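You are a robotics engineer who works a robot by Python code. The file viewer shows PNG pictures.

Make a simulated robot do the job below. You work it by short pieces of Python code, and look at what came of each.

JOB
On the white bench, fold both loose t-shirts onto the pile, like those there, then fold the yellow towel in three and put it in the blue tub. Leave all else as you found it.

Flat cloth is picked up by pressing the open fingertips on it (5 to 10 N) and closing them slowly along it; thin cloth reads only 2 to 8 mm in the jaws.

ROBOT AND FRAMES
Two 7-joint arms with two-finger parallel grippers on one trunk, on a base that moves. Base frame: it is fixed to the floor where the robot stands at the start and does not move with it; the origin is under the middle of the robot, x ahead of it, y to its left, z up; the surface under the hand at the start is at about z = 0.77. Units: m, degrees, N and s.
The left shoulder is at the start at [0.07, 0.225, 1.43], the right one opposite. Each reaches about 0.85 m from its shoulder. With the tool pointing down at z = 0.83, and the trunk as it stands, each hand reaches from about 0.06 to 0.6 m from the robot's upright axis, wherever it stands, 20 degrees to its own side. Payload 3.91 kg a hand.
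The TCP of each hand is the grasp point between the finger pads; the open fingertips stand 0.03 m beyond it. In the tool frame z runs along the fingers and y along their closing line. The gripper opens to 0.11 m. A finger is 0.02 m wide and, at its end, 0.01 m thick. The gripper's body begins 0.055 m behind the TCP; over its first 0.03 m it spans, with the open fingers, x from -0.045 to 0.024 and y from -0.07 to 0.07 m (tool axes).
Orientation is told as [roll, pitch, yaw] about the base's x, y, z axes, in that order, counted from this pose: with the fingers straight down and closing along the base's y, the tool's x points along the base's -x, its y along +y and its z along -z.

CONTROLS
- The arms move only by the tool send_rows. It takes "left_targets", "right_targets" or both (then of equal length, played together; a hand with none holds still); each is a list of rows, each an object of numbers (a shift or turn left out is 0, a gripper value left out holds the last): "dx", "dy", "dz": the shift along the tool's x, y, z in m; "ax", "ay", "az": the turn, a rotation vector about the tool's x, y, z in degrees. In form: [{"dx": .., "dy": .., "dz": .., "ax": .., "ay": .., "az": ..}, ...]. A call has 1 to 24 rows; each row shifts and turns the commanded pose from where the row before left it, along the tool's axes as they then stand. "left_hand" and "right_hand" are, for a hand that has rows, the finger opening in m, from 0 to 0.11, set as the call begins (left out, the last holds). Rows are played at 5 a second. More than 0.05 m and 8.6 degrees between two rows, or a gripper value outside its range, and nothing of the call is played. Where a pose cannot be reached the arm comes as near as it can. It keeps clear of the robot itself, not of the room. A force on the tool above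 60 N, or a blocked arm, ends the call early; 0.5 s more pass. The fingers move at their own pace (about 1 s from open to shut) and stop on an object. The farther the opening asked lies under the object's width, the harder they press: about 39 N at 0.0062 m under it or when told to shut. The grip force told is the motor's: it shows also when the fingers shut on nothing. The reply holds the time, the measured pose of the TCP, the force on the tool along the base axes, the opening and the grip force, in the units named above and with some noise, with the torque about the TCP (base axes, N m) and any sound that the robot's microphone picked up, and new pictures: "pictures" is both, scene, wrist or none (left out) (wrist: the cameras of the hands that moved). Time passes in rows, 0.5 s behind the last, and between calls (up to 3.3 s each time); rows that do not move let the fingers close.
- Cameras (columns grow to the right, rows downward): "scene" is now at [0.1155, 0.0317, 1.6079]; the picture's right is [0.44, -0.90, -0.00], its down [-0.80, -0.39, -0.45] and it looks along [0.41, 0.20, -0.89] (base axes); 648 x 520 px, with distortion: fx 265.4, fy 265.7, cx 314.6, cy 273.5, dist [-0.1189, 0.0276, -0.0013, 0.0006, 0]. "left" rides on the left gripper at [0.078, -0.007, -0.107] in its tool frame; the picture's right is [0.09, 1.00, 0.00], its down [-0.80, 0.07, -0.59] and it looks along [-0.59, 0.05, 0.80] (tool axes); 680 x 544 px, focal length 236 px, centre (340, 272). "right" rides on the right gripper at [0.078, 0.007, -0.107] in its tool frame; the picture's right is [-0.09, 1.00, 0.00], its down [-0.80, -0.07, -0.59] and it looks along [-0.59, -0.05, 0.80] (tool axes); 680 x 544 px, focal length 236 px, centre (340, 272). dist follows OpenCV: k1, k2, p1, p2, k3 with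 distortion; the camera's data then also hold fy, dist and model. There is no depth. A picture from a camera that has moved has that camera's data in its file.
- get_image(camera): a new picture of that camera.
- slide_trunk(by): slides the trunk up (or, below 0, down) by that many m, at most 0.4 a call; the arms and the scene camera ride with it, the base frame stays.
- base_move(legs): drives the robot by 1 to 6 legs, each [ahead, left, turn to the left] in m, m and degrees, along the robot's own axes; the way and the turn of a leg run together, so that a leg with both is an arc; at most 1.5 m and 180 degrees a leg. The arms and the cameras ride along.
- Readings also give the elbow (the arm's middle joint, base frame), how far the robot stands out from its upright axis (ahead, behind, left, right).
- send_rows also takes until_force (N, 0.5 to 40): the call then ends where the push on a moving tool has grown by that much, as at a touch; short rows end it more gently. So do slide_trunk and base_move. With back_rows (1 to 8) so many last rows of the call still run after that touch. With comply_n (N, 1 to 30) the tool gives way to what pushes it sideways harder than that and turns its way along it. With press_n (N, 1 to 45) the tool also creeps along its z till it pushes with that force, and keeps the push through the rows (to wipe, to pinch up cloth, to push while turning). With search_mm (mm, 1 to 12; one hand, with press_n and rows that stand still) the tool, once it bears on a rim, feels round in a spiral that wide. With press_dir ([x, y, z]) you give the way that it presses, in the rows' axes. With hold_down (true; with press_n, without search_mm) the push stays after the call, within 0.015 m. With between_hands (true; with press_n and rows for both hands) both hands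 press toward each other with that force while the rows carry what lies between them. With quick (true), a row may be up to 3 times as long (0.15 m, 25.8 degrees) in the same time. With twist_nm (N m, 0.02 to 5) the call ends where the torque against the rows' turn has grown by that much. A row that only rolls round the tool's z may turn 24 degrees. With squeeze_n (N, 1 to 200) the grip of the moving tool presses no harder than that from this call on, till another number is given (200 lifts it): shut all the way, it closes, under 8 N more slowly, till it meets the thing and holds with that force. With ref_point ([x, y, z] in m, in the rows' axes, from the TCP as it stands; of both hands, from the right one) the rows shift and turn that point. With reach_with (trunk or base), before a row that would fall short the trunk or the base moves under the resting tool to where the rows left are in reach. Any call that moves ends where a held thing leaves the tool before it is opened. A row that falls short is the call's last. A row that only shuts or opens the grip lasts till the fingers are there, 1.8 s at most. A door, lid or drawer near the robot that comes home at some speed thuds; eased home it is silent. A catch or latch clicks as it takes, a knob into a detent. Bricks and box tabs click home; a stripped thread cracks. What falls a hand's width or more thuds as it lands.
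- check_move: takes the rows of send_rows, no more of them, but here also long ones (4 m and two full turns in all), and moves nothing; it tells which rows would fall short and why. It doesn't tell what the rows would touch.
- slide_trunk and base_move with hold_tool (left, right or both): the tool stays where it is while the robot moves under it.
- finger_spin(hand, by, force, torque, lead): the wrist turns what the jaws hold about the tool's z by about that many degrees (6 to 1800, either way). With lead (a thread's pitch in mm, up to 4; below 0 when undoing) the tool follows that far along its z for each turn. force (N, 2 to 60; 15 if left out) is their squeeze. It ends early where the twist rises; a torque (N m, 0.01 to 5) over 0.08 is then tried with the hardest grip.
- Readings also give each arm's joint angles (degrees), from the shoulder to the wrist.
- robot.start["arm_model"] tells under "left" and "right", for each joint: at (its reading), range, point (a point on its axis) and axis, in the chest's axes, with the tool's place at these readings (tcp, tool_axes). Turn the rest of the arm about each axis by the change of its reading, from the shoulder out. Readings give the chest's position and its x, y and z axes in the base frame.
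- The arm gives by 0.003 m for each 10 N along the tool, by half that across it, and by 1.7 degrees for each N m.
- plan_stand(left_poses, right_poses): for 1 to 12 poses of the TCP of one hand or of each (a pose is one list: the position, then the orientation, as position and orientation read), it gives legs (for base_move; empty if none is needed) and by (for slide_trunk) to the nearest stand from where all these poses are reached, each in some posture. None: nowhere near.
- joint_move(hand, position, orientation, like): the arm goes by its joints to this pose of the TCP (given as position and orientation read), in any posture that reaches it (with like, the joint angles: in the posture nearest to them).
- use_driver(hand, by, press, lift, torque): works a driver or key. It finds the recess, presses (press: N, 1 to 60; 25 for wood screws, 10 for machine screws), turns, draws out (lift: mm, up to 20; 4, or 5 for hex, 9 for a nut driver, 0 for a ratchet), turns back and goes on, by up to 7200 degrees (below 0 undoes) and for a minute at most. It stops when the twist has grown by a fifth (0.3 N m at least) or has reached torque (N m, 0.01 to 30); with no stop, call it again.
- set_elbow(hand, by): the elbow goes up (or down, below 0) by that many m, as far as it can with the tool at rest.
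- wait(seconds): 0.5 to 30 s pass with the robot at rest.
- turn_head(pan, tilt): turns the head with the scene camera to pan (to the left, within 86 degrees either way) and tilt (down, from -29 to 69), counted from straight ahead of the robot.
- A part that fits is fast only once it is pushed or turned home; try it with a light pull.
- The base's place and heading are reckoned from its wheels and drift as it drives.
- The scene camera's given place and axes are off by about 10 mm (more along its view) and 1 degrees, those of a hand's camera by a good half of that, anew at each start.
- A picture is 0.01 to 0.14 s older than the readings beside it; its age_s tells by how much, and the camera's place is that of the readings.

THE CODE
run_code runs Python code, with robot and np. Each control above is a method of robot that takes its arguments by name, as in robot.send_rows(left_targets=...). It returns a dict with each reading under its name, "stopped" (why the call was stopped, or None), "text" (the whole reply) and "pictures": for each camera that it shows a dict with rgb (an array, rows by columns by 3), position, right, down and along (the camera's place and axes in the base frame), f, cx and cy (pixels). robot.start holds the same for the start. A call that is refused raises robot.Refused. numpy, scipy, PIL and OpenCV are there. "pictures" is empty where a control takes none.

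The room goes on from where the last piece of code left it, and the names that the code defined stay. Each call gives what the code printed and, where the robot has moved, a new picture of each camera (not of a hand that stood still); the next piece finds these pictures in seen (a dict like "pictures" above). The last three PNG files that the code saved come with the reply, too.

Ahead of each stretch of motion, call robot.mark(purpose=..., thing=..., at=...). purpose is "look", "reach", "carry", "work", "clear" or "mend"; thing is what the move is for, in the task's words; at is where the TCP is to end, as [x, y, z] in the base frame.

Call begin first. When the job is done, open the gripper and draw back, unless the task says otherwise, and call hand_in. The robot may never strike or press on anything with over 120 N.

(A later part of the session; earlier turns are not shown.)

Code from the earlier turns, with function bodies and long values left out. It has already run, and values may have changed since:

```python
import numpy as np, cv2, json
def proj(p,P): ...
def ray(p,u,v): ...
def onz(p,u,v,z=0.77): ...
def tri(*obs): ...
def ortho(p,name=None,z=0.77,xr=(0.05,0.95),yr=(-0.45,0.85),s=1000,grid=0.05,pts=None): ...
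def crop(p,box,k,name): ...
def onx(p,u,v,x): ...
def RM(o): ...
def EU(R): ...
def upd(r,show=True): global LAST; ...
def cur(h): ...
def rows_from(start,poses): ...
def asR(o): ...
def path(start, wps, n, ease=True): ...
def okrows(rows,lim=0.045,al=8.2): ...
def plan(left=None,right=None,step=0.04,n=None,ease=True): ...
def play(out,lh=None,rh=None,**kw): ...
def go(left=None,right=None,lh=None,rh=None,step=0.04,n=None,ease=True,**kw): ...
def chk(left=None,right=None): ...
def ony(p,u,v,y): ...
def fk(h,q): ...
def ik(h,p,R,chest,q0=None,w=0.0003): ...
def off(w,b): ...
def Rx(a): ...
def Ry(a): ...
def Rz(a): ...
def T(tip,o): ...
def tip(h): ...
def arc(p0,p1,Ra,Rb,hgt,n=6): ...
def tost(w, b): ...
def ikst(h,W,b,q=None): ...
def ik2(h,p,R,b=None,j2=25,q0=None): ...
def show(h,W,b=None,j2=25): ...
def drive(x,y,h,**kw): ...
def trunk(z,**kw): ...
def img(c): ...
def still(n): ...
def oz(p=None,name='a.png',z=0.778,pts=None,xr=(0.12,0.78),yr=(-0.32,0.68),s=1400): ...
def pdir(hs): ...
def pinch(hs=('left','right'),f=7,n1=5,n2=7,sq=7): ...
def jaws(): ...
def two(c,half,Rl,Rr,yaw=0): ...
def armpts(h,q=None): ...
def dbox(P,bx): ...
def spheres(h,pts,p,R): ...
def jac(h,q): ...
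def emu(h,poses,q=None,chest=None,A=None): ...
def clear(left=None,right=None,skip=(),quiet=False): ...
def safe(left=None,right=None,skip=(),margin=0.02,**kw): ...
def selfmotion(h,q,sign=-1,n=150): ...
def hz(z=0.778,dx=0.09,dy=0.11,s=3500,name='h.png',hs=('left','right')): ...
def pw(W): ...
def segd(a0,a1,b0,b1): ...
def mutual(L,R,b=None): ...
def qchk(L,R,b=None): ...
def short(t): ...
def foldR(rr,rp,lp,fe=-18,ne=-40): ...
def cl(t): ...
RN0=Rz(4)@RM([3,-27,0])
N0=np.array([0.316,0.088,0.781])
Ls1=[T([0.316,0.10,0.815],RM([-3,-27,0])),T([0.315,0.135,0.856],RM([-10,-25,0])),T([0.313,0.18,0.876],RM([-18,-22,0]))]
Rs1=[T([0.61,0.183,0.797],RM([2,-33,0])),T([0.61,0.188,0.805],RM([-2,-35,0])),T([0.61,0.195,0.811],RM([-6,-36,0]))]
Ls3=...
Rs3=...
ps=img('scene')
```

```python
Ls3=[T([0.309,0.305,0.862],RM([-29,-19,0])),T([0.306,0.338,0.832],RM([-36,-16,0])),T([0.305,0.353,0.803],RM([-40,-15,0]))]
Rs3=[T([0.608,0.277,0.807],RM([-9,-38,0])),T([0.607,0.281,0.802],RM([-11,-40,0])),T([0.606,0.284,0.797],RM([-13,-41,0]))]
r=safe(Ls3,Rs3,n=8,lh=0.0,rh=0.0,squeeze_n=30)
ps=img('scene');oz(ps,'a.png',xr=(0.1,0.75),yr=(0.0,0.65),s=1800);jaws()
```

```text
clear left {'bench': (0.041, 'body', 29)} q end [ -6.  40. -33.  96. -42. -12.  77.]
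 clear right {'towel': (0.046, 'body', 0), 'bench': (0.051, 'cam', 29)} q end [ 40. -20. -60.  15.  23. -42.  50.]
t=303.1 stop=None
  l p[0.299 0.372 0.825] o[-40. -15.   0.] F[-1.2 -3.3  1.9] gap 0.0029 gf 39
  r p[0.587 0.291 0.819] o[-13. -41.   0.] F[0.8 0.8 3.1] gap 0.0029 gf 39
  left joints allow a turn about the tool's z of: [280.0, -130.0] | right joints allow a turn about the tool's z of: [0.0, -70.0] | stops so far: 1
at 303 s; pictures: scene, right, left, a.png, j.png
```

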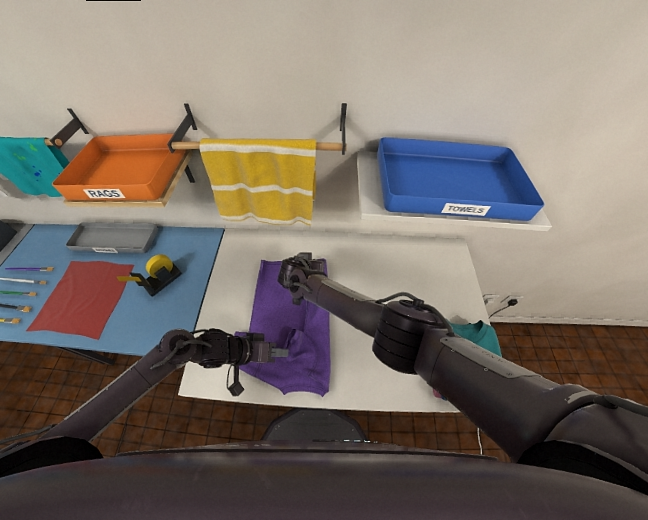

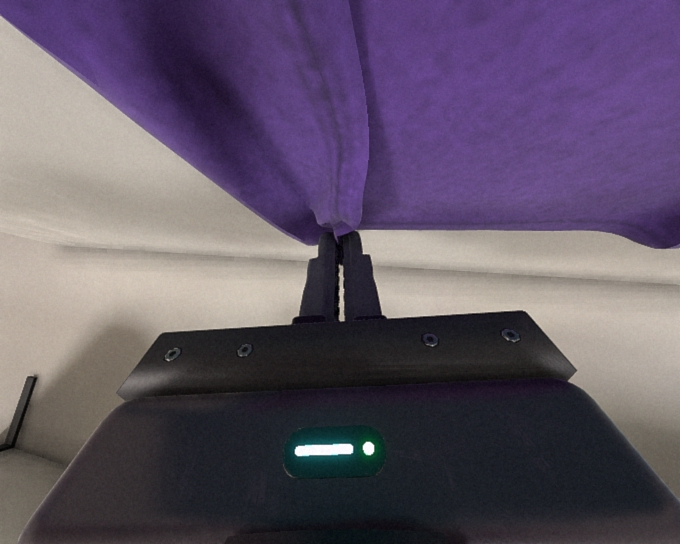

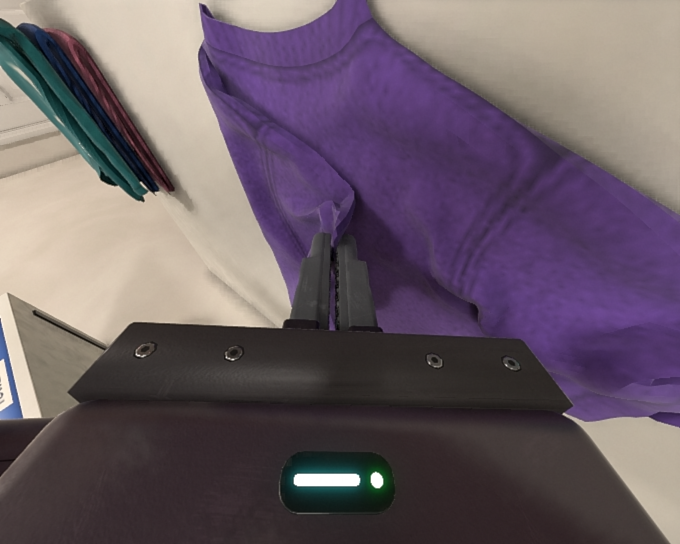

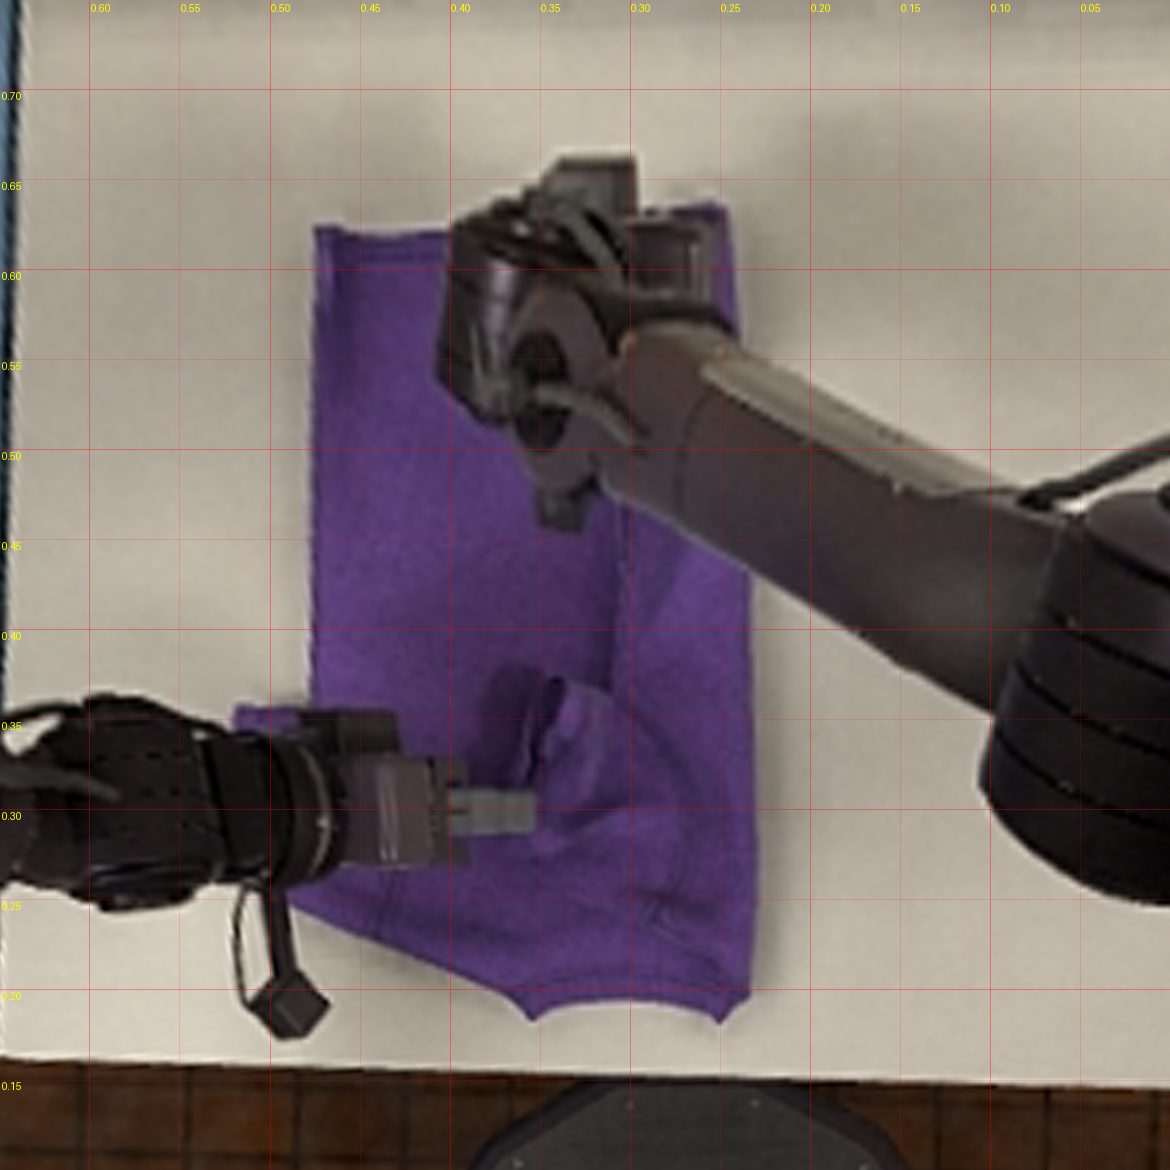

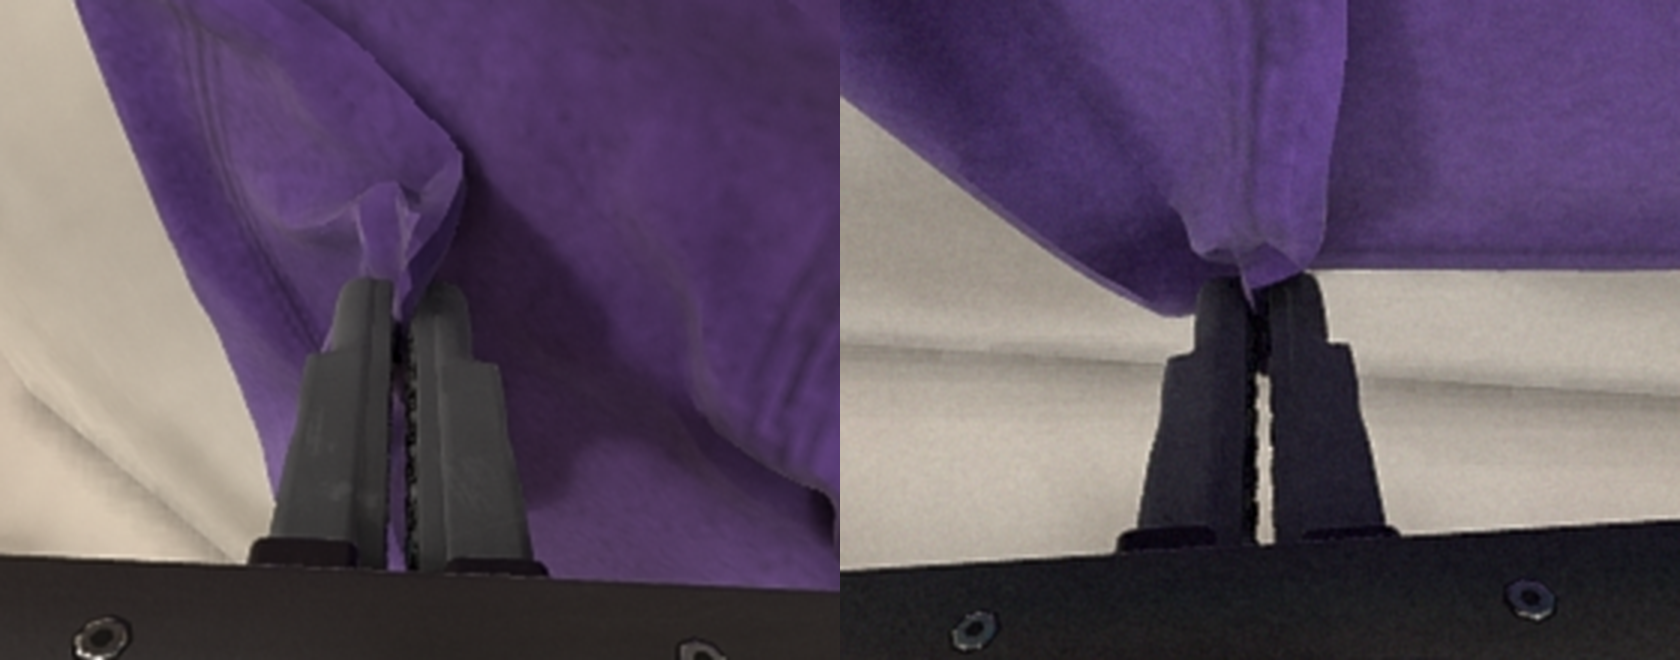

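```python
robot.mark(purpose='clear',thing='purple t-shirt right side',at=[0.34,0.42,0.9])
La=[T([0.305,0.358,0.801],RM([-40,-15,0]))];Ra=[T([0.605,0.288,0.796],RM([-11,-41,0]))]
Lb=[T([0.305,0.382,0.801],RM([-38,-15,0])),T([0.31,0.402,0.83],RM([-30,-17,0])),T([0.36,0.40,0.87],RM([-12,-24,0])),T([0.44,0.36,0.865],RM([-4,-28,0]))]
Rb=[T([0.604,0.304,0.795],RM([-4,-41,0])),T([0.60,0.322,0.803],RM([4,-40,0])),T([0.575,0.30,0.85],RM([5,-36,0])),T([0.50,0.17,0.87],RM([3,-30,0])),T([0.38,0.15,0.87],RM([0,-27,0]))]
def rowsof(h,W,n):return rows_from(cur(h),path(cur(h),W,n,False))
print(robot.check_move(left_targets=rowsof('left',La+Lb,20),right_targets=rowsof('right',Ra+Rb,20))['text']);clear(La+Lb,Ra+Rb)
```

```text
every row is in reach
 clear left {'bench': (0.04, 'body', 0)} q end [ 12.  30. -46. 101. -22. -63.  72.]
 clear right {'shelf': (0.039, 'j6', 15), 'towel': (0.049, 'body', 9), 'bench': (0.05, 'cam', 0)} q end [ 11.  43. -55. 113. -22. -68.  87.]
at 303 s; pictures: scene
```

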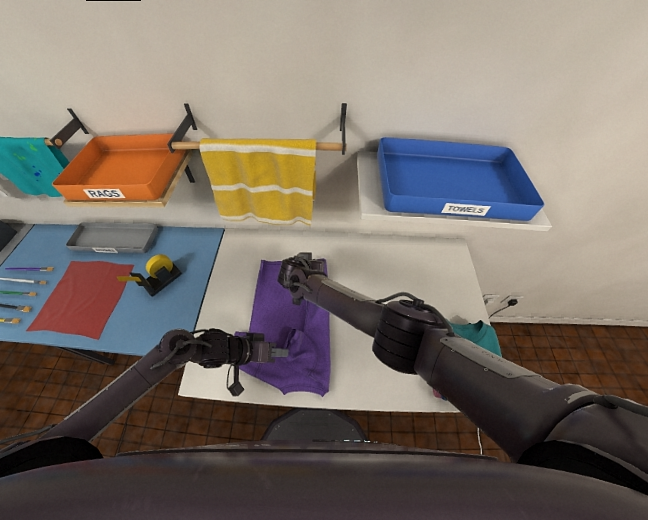

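```python
Rb=[T([0.604,0.304,0.795],RM([-4,-41,0])),T([0.60,0.322,0.803],RM([4,-40,0])),T([0.565,0.305,0.848],RM([5,-36,0])),T([0.47,0.22,0.862],RM([3,-30,0])),T([0.37,0.17,0.865],RM([0,-27,0]))]
Lb=[T([0.305,0.382,0.801],RM([-38,-15,0])),T([0.31,0.404,0.83],RM([-30,-17,0])),T([0.36,0.41,0.865],RM([-14,-24,0])),T([0.46,0.37,0.86],RM([-4,-28,0]))]
r=go(La,Ra,n=3,lh=0.025,rh=0.025)
r=safe(Lb,Rb,lh=0.025,rh=0.025,n=14)
robot.mark(purpose='reach',thing='purple t-shirt left side',at=[0.585,0.462,0.83])
drive(-0.036,0.435,-2)
print(tip('left'),tip('right'))
ps=img('scene');oz(ps,'a.png',xr=(0.1,0.75),yr=(0.05,0.7),s=1800)
```

```text
t=304.8 stop=None
  l p[0.299 0.378 0.823] o[-40. -15.  -0.] F[-1.9 -3.7  2.6] gap 0.0250 gf 0
  r p[0.586 0.293 0.818] o[-11. -41.   0.] F[0.8 0.3 2. ] gap 0.0248 gf 0
  left joints allow a turn about the tool's z of: [280.0, -130.0] | right joints allow a turn about the tool's z of: [20.0, -100.0] | stops so far: 1
 clear left {'bench': (0.04, 'body', 0)} q end [ 13.  29. -44.  97. -24. -60.  71.]
 clear right {'shelf': (0.057, 'j5', 10), 'towel': (0.056, 'body', 9), 'bench': (0.051, 'cam', 2)} q end [ 12.  41. -60. 113. -15. -70.  84.]
t=308.8 stop=None
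  l p[0.446 0.371 0.887] o[ -4. -28.   0.] F[-1.6 -1.5 -0.3] gap 0.0250 gf 0
  r p[0.356 0.171 0.892] o[  0. -27.  -0.] F[-0.3  0.2  1.5] gap 0.0248 gf 0
  left joints allow a turn about the tool's z of: [330.0, -150.0] | right joints allow a turn about the tool's z of: [200.0, -360.0] | stops so far: 1
t=310.9 stop=None
  l p[0.449 0.516 0.887] o[ -4. -28.  -3.] F[-1.8 -1.  -1.2] gap 0.0250 gf 0
  r p[0.346 0.321 0.892] o[  0. -27.  -4.] F[ 1.1  0.  -0.2] gap 0.0248 gf 0
  stops so far: 1
  base [-0.0368, 0.4354, -1.8] chest [-0.0349, 0.4382, 1.365]
[0.463 0.513 0.86 ] [0.36  0.32  0.865]
at 311 s; pictures: scene, right, left, a.png
```

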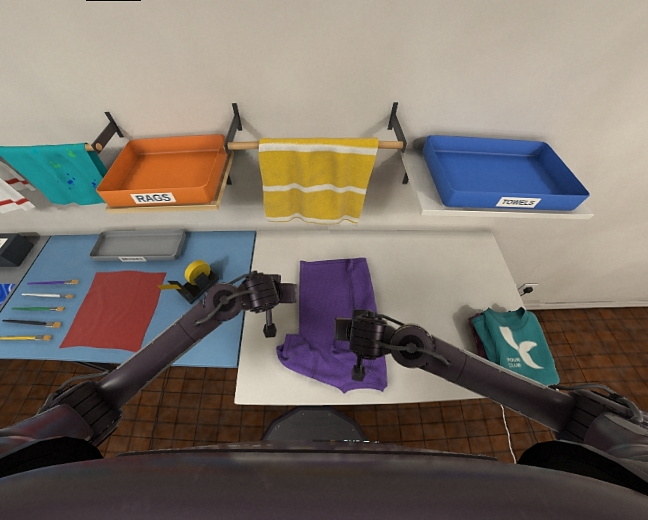

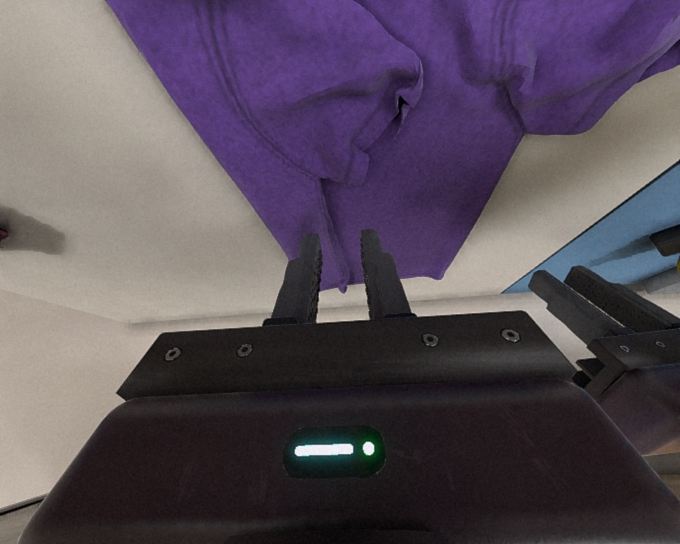

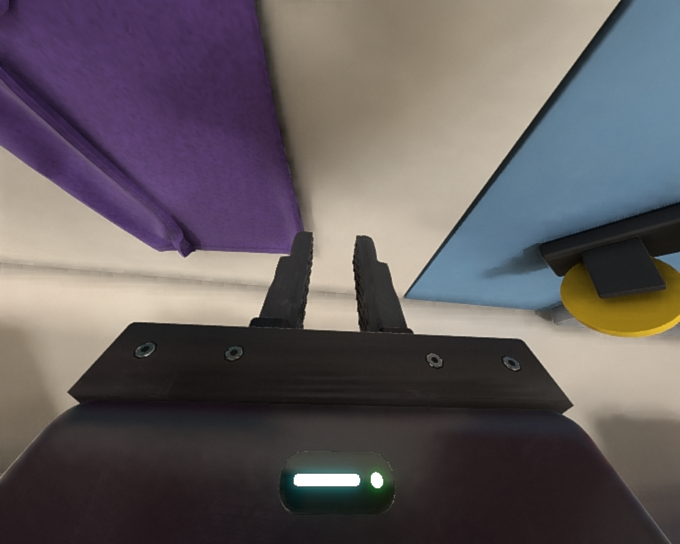

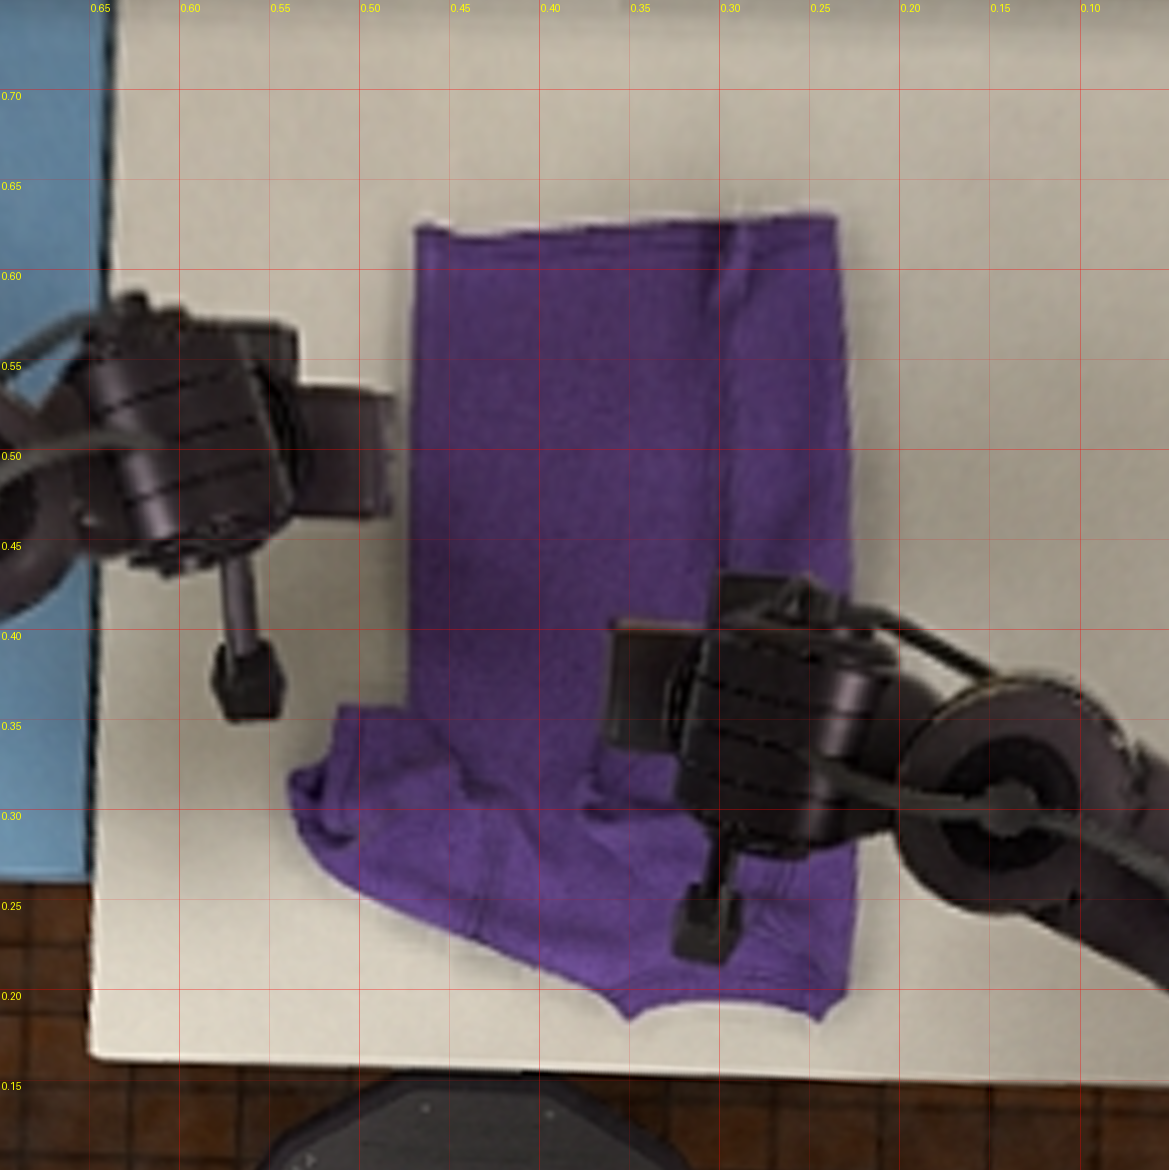

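```python
LF0=RM([-4,-32,0]);RN0=Rz(-2)@RM([-3,-28,0])
L=[T([0.56,0.475,0.83],LF0),T([0.602,0.457,0.803],LF0)]
R=[T([0.325,0.42,0.85],RN0),T([0.318,0.50,0.825],RN0),T([0.318,0.52,0.808],RN0)]
print(robot.check_move(left_targets=rowsof('left',L+[T([0.602,0.457,0.779],LF0)],12),right_targets=rowsof('right',R+[T([0.318,0.525,0.779],RN0)],12))['text']);clear(L,R)
```

```text
every row is in reach
 clear left {'towel': (0.046, 'body', 29)} q end [ 35.   7. -54.  51. -11. -44.  63.]
 clear right {} q end [ 28.   7. -92.  83.   1. -79.  91.]
at 311 s; pictures: scene
```

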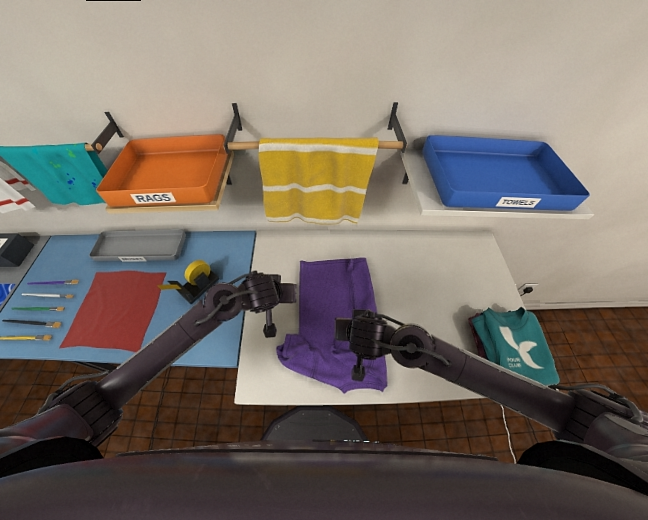

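```python
r=safe(L,R,lh=0.038,rh=0.044)
hz();print(tip('left'),tip('right'))
```

```text
clear left {'towel': (0.046, 'body', 29)} q end [ 35.   7. -54.  51. -11. -44.  63.]
 clear right {} q end [ 28.   7. -92.  83.   1. -79.  91.]
t=312.8 stop=None
  l p[0.586 0.458 0.829] o[ -4. -32.   0.] F[-1.7 -1.8  0.5] gap 0.0380 gf 0
  r p[0.304 0.522 0.834] o[ -3. -28.  -2.] F[0.6 0.7 2.4] gap 0.0438 gf 0
  left joints allow a turn about the tool's z of: [330.0, -80.0] | right joints allow a turn about the tool's z of: [160.0, -220.0] | stops so far: 1
[0.602 0.456 0.804] [0.317 0.52  0.808]
at 313 s; pictures: scene, right, left, h.png
```

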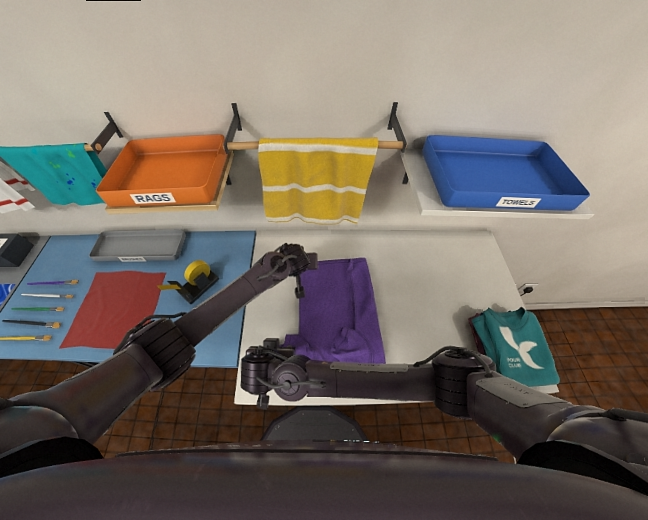

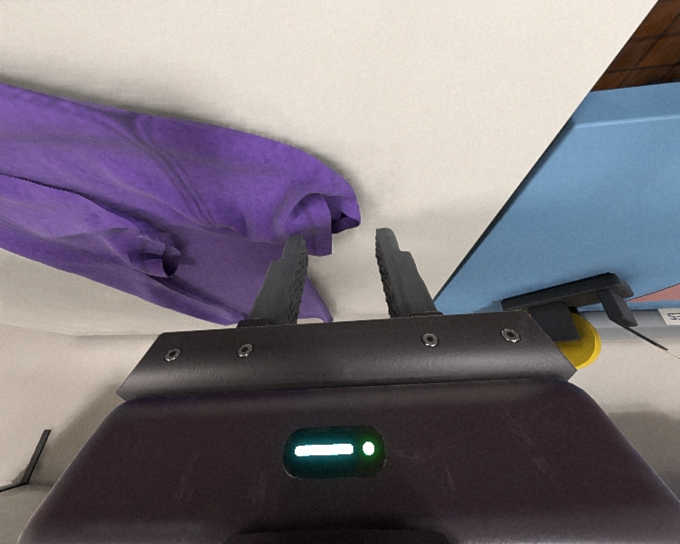

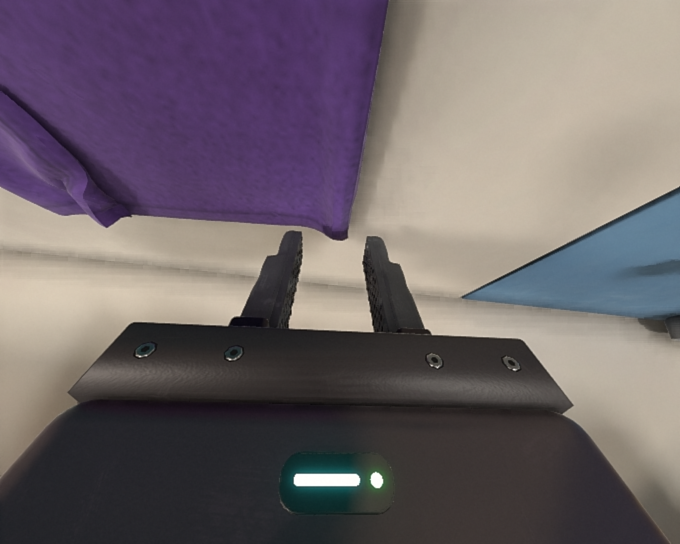

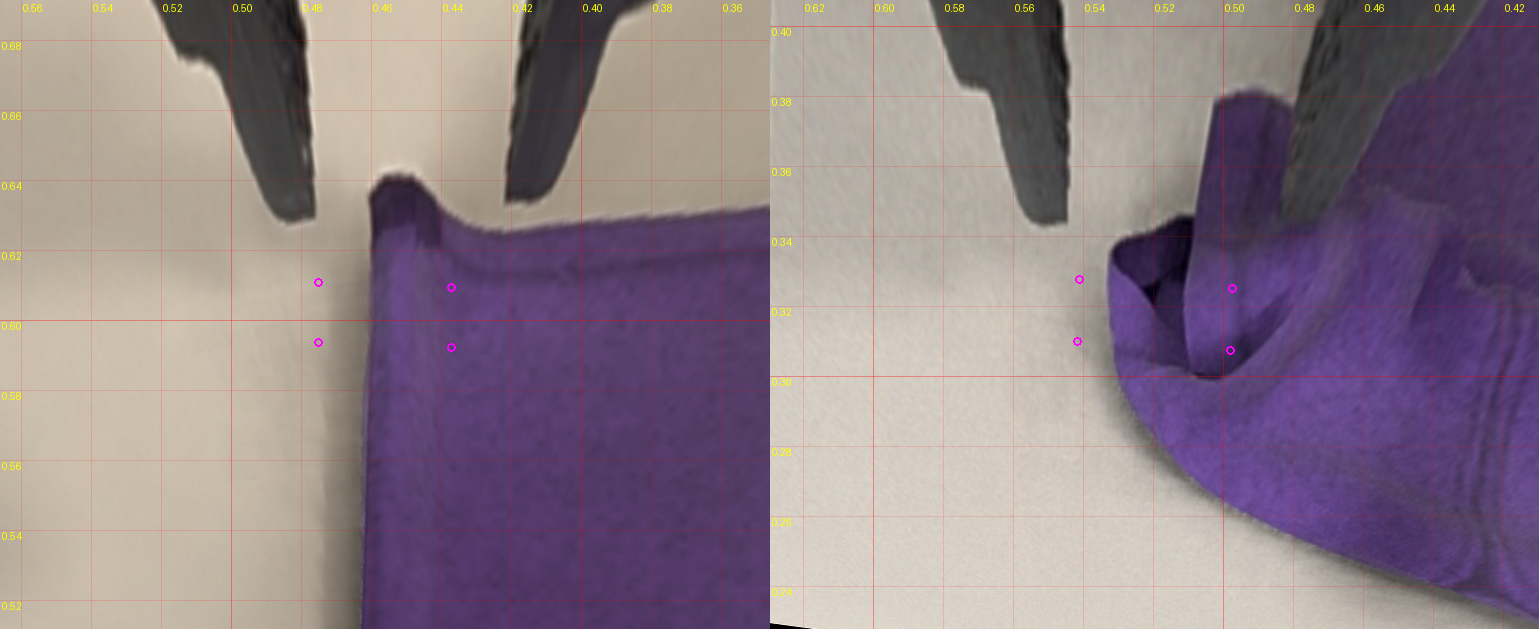

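```python
robot.mark(purpose='reach',thing='purple t-shirt left side',at=[0.586,0.453,0.805])
r=go([T([0.603,0.451,0.781],LF0)],[T([0.316,0.517,0.783],RN0)],n=3)
pinch()
jaws();ps=img('scene');oz(ps,'a.png',xr=(0.1,0.75),yr=(0.05,0.7),s=1800)
```

```text
t=313.8 stop=None
  l p[0.588 0.454 0.805] o[ -4. -32.   0.] F[-2.5 -0.5  0.2] gap 0.0380 gf 0
  r p[0.302 0.519 0.81 ] o[ -3. -28.  -2.] F[0.5 1.1 3. ] gap 0.0438 gf 0
  left joints allow a turn about the tool's z of: [330.0, -80.0] | right joints allow a turn about the tool's z of: [150.0, -190.0] | stops so far: 1
t=315.4 stop=None
  l p[0.588 0.453 0.802] o[ -4. -32.   0.] F[-3.5  0.2  7.5] gap 0.0380 gf 1
  r p[0.302 0.519 0.805] o[ -3. -28.  -2.] F[-0.1  2.   2.7] gap 0.0438 gf 0
  left joints allow a turn about the tool's z of: [330.0, -70.0] | right joints allow a turn about the tool's z of: [140.0, -190.0] | stops so far: 1
  tips [array([0.604, 0.451, 0.777]), array([0.316, 0.517, 0.778])]
t=319.7 stop=None
  l p[0.589 0.452 0.803] o[ -4. -32.  -0.] F[-0.6 -1.7  6.8] gap 0.0036 gf 9
  r p[0.302 0.519 0.803] o[ -3. -28.  -2.] F[ 1.3 -0.1  7.2] gap 0.0038 gf 10
  left joints allow a turn about the tool's z of: [330.0, -70.0] | right joints allow a turn about the tool's z of: [140.0, -190.0] | stops so far: 1
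  tips [array([0.605, 0.45 , 0.777]), array([0.316, 0.517, 0.777])]
at 320 s; pictures: scene, right, left, j.png, a.png
```

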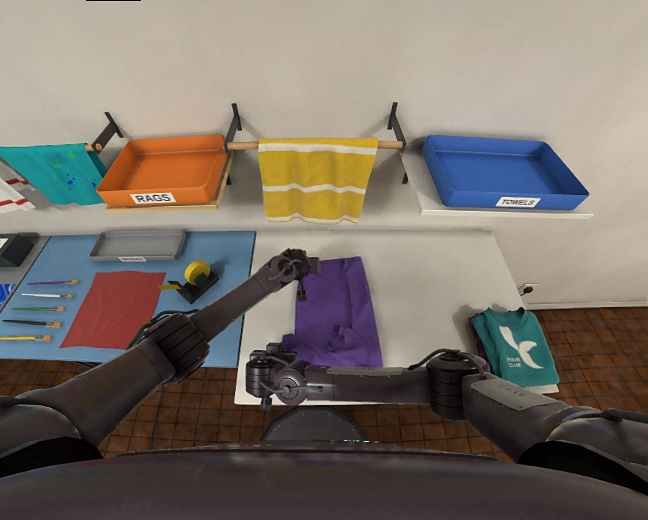

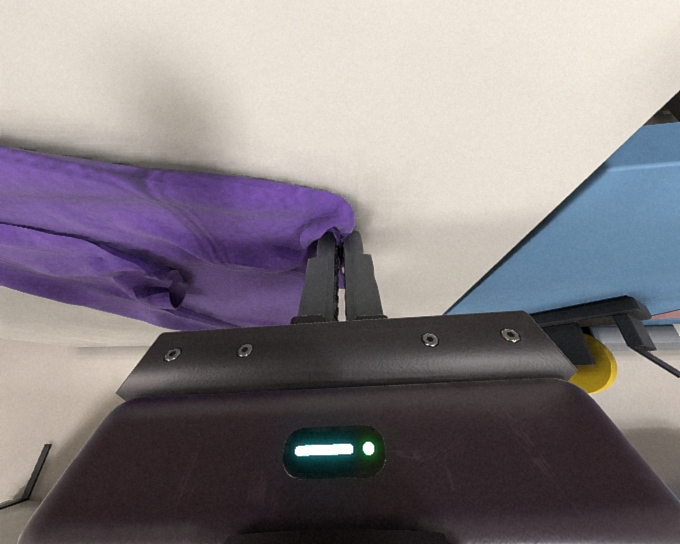

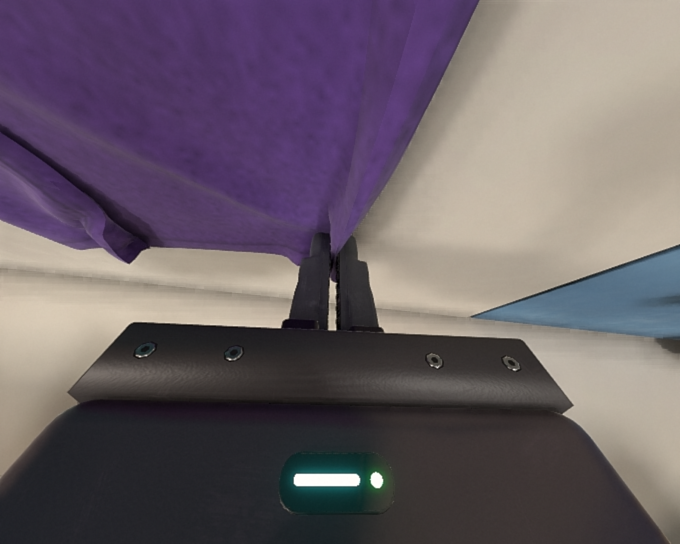

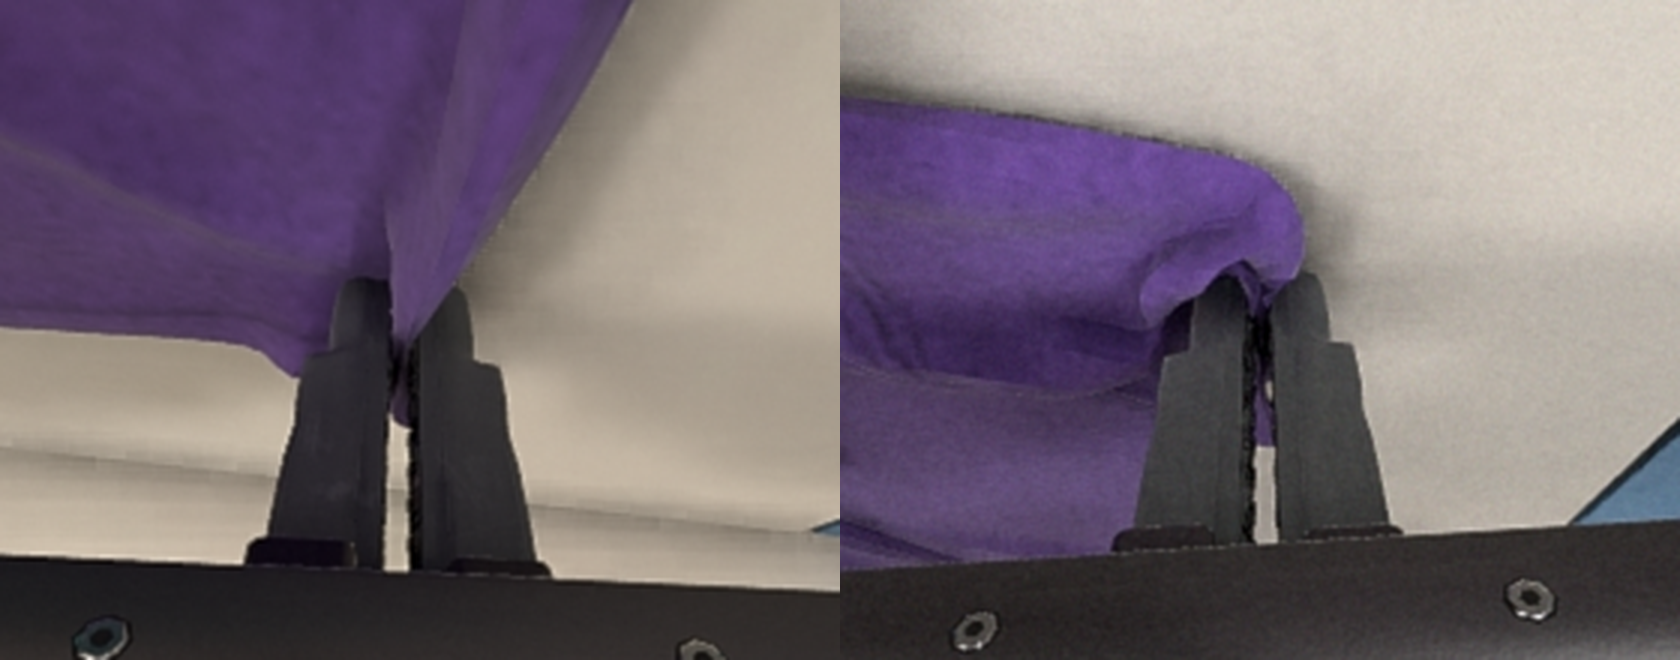

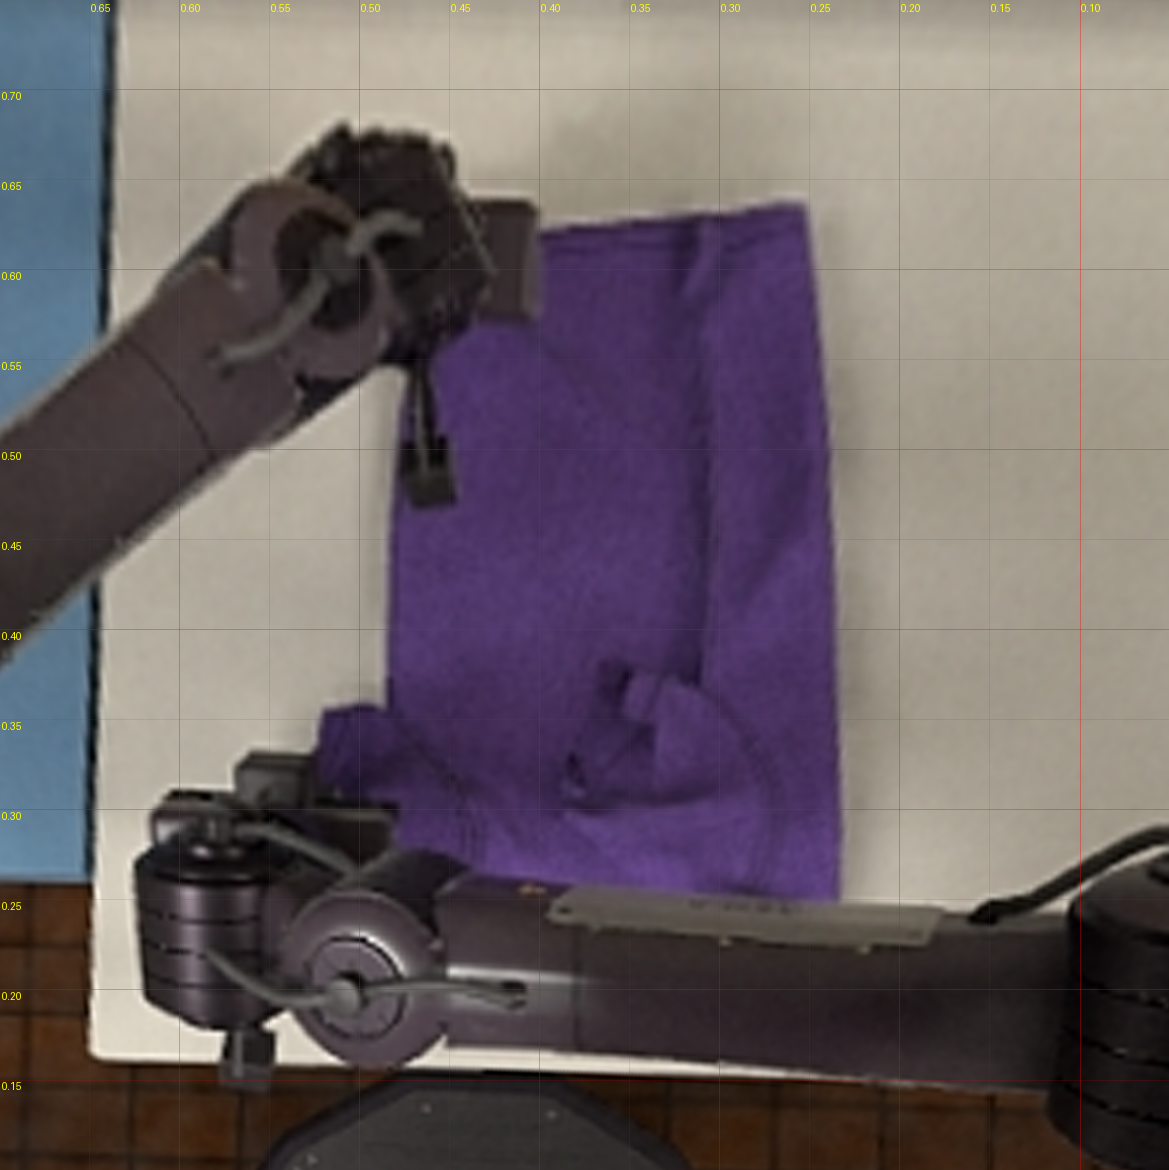

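```python
robot.mark(purpose='work',thing='purple t-shirt: fold the left side in',at=[0.315,0.265,0.83])
Rs1=[T([0.316,0.507,0.812],RM([3,-28,0])),T([0.317,0.478,0.846],RM([10,-26,0])),T([0.318,0.44,0.868],RM([18,-23,0]))]
Ls1=[T([0.605,0.448,0.79],RM([-2,-33,0])),T([0.605,0.443,0.802],RM([2,-34,0])),T([0.605,0.436,0.811],RM([6,-35,0]))]
r=safe(Ls1,Rs1,n=8,lh=0.0,rh=0.0,squeeze_n=30)
drive(-0.036,0.372,-2)
print(tip('left'),tip('right'))
Rs3=[T([0.32,0.33,0.86],RM([29,-19,0])),T([0.321,0.298,0.836],RM([36,-16,0])),T([0.322,0.283,0.81],RM([40,-15,0]))]
Ls3=[T([0.606,0.372,0.808],RM([12,-36,0])),T([0.606,0.369,0.803],RM([17,-37,0])),T([0.606,0.366,0.798],RM([22,-38,0]))]
print(cl(qchk(Ls3,Rs3)));clear(Ls3,Rs3)
ps=img('scene');oz(ps,'a.png',xr=(0.1,0.75),yr=(0.05,0.7),s=1800)
```

```text
clear left {'towel': (0.047, 'body', 27), 'bench': (0.058, 'cam', 0)} q end [ 38.  -1. -61.  44.   2. -52.  61.]
 clear right {} q end [ 13.  34. -64. 112. -23. -57.  88.]
t=322.4 stop=None
  l p[0.587 0.433 0.832] o[  6. -35.  -0.] F[ 0.2 -1.6 -0.7] gap 0.0029 gf 39
  r p[0.308 0.429 0.892] o[ 18. -23.   0.] F[-0.6 -0.4 -0.7] gap 0.0030 gf 39
  left joints allow a turn about the tool's z of: [330.0, -60.0] | right joints allow a turn about the tool's z of: [160.0, -340.0] | stops so far: 1
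t=324.0 stop=None
  l p[0.587 0.366 0.832] o[  6. -35.  -0.] F[-1.1 -2.6  0.2] gap 0.0029 gf 38
  r p[0.309 0.362 0.892] o[ 18. -23.  -0.] F[ 0.2  1.  -0.1] gap 0.0030 gf 39
  stops so far: 1
  base [-0.0395, 0.369, -2.0] chest [-0.0338, 0.37, 1.3651]
[0.604 0.37  0.808] [0.32  0.372 0.866]
left hand would fall short: row 3 (row 3: the arm is stretched; short by 0.009 m and 5.0 degrees
 clear left {'towel': (0.02, 'j7', 27), 'bench': (0.05, 'body', 29)} q end [ 40.   9. -80.  65.   0. -80.  79.]
 clear right {'bench': (0.048, 'body', 29)} q end [  8.  47. -52.  96. -35.  -8.  87.]
at 324 s; pictures: scene, right, left, a.png
```

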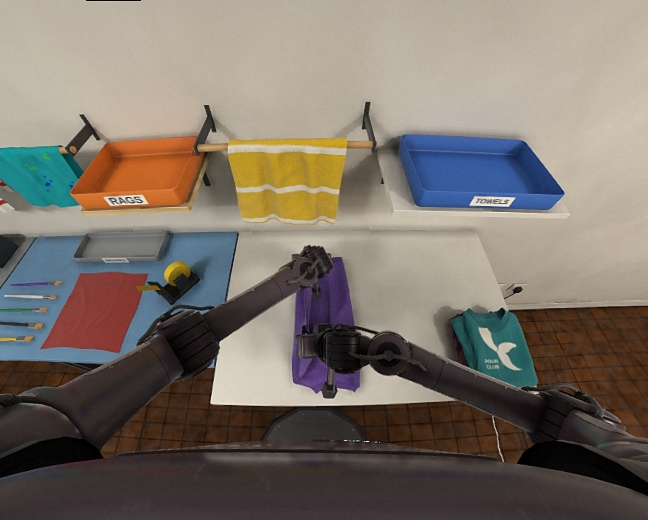

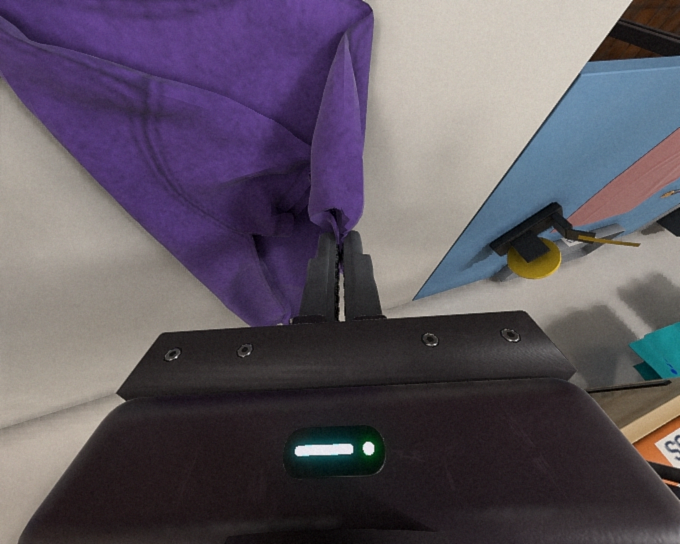

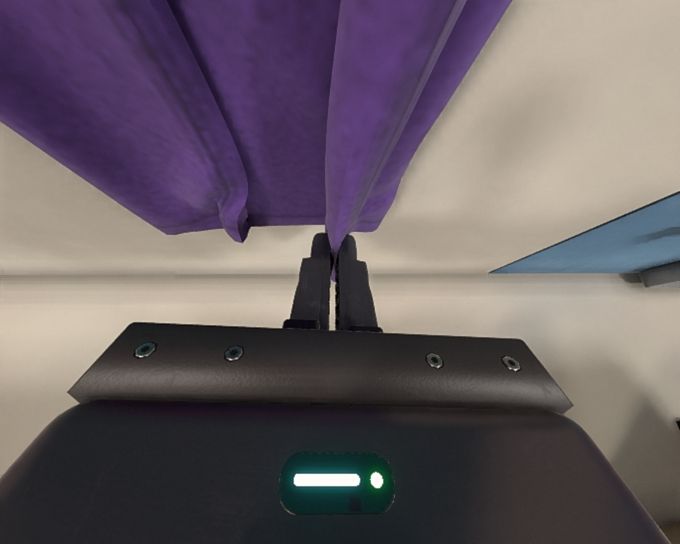

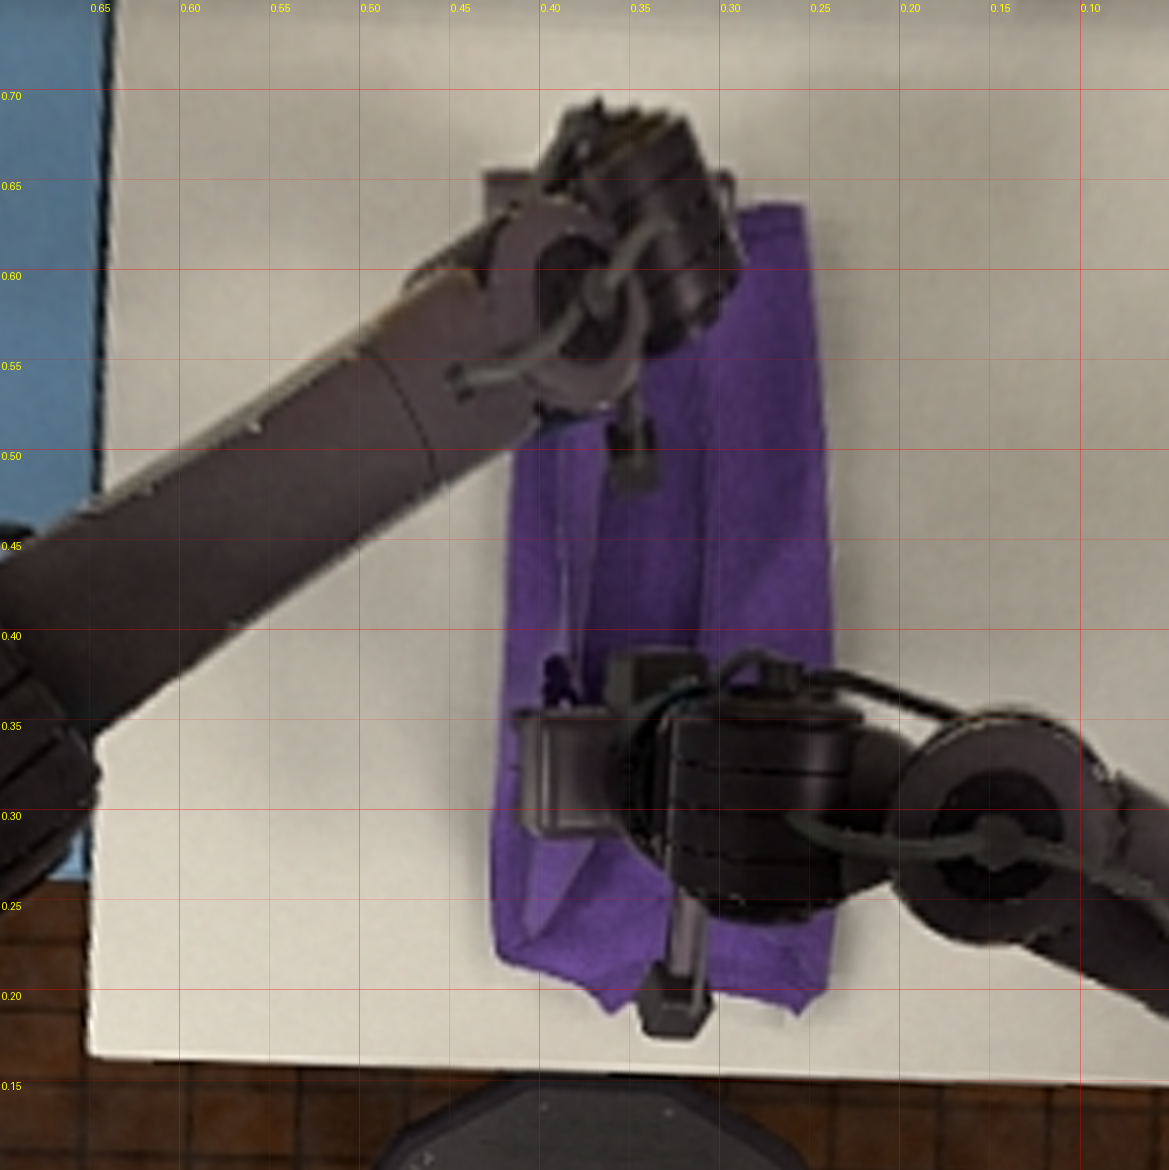

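```python
pl=img('left');print(onz(pl,378,231,0.78),onz(pl,166,235,0.78),onz(pl,402,180,0.782),onz(pl,510,2,0.782),onz(pl,2,124,0.782))
Ls3=[T([0.605,0.371,0.806],RM([10,-36,0])),T([0.605,0.372,0.802],RM([13,-38,0])),T([0.605,0.372,0.798],RM([16,-39,0]))]
Rs3=[T([0.32,0.33,0.86],RM([29,-19,0])),T([0.321,0.298,0.836],RM([36,-16,0])),T([0.322,0.281,0.812],RM([40,-15,0]))]
r=safe(Ls3,Rs3,n=8,lh=0.0,rh=0.0,squeeze_n=30)
ps=img('scene');oz(ps,'a.png',xr=(0.1,0.75),yr=(0.05,0.7),s=1800);jaws()
```

```text
[0.636 0.41  0.78 ] [0.652 0.238 0.78 ] [0.57  0.405 0.782] [0.496 0.407 0.782] [0.552 0.229 0.782]
 clear left {'towel': (0.049, 'body', 0), 'bench': (0.055, 'cam', 29)} q end [ 42. -12. -70.  24.  11. -52.  65.]
 clear right {'bench': (0.05, 'body', 29)} q end [  8.  47. -51.  96. -35.  -7.  87.]
t=326.4 stop=None
  l p[0.587 0.365 0.82 ] o[ 16. -39.  -0.] F[ 1.3 -0.5  0.7] gap 0.0029 gf 38
  r p[0.316 0.262 0.834] o[ 40. -15.   0.] F[-1.1  0.8 -0.1] gap 0.0030 gf 39
  left joints allow a turn about the tool's z of: [100.0, 0.0] | right joints allow a turn about the tool's z of: [130.0, -300.0] | stops so far: 1
at 326 s; pictures: scene, right, left, a.png, j.png
```

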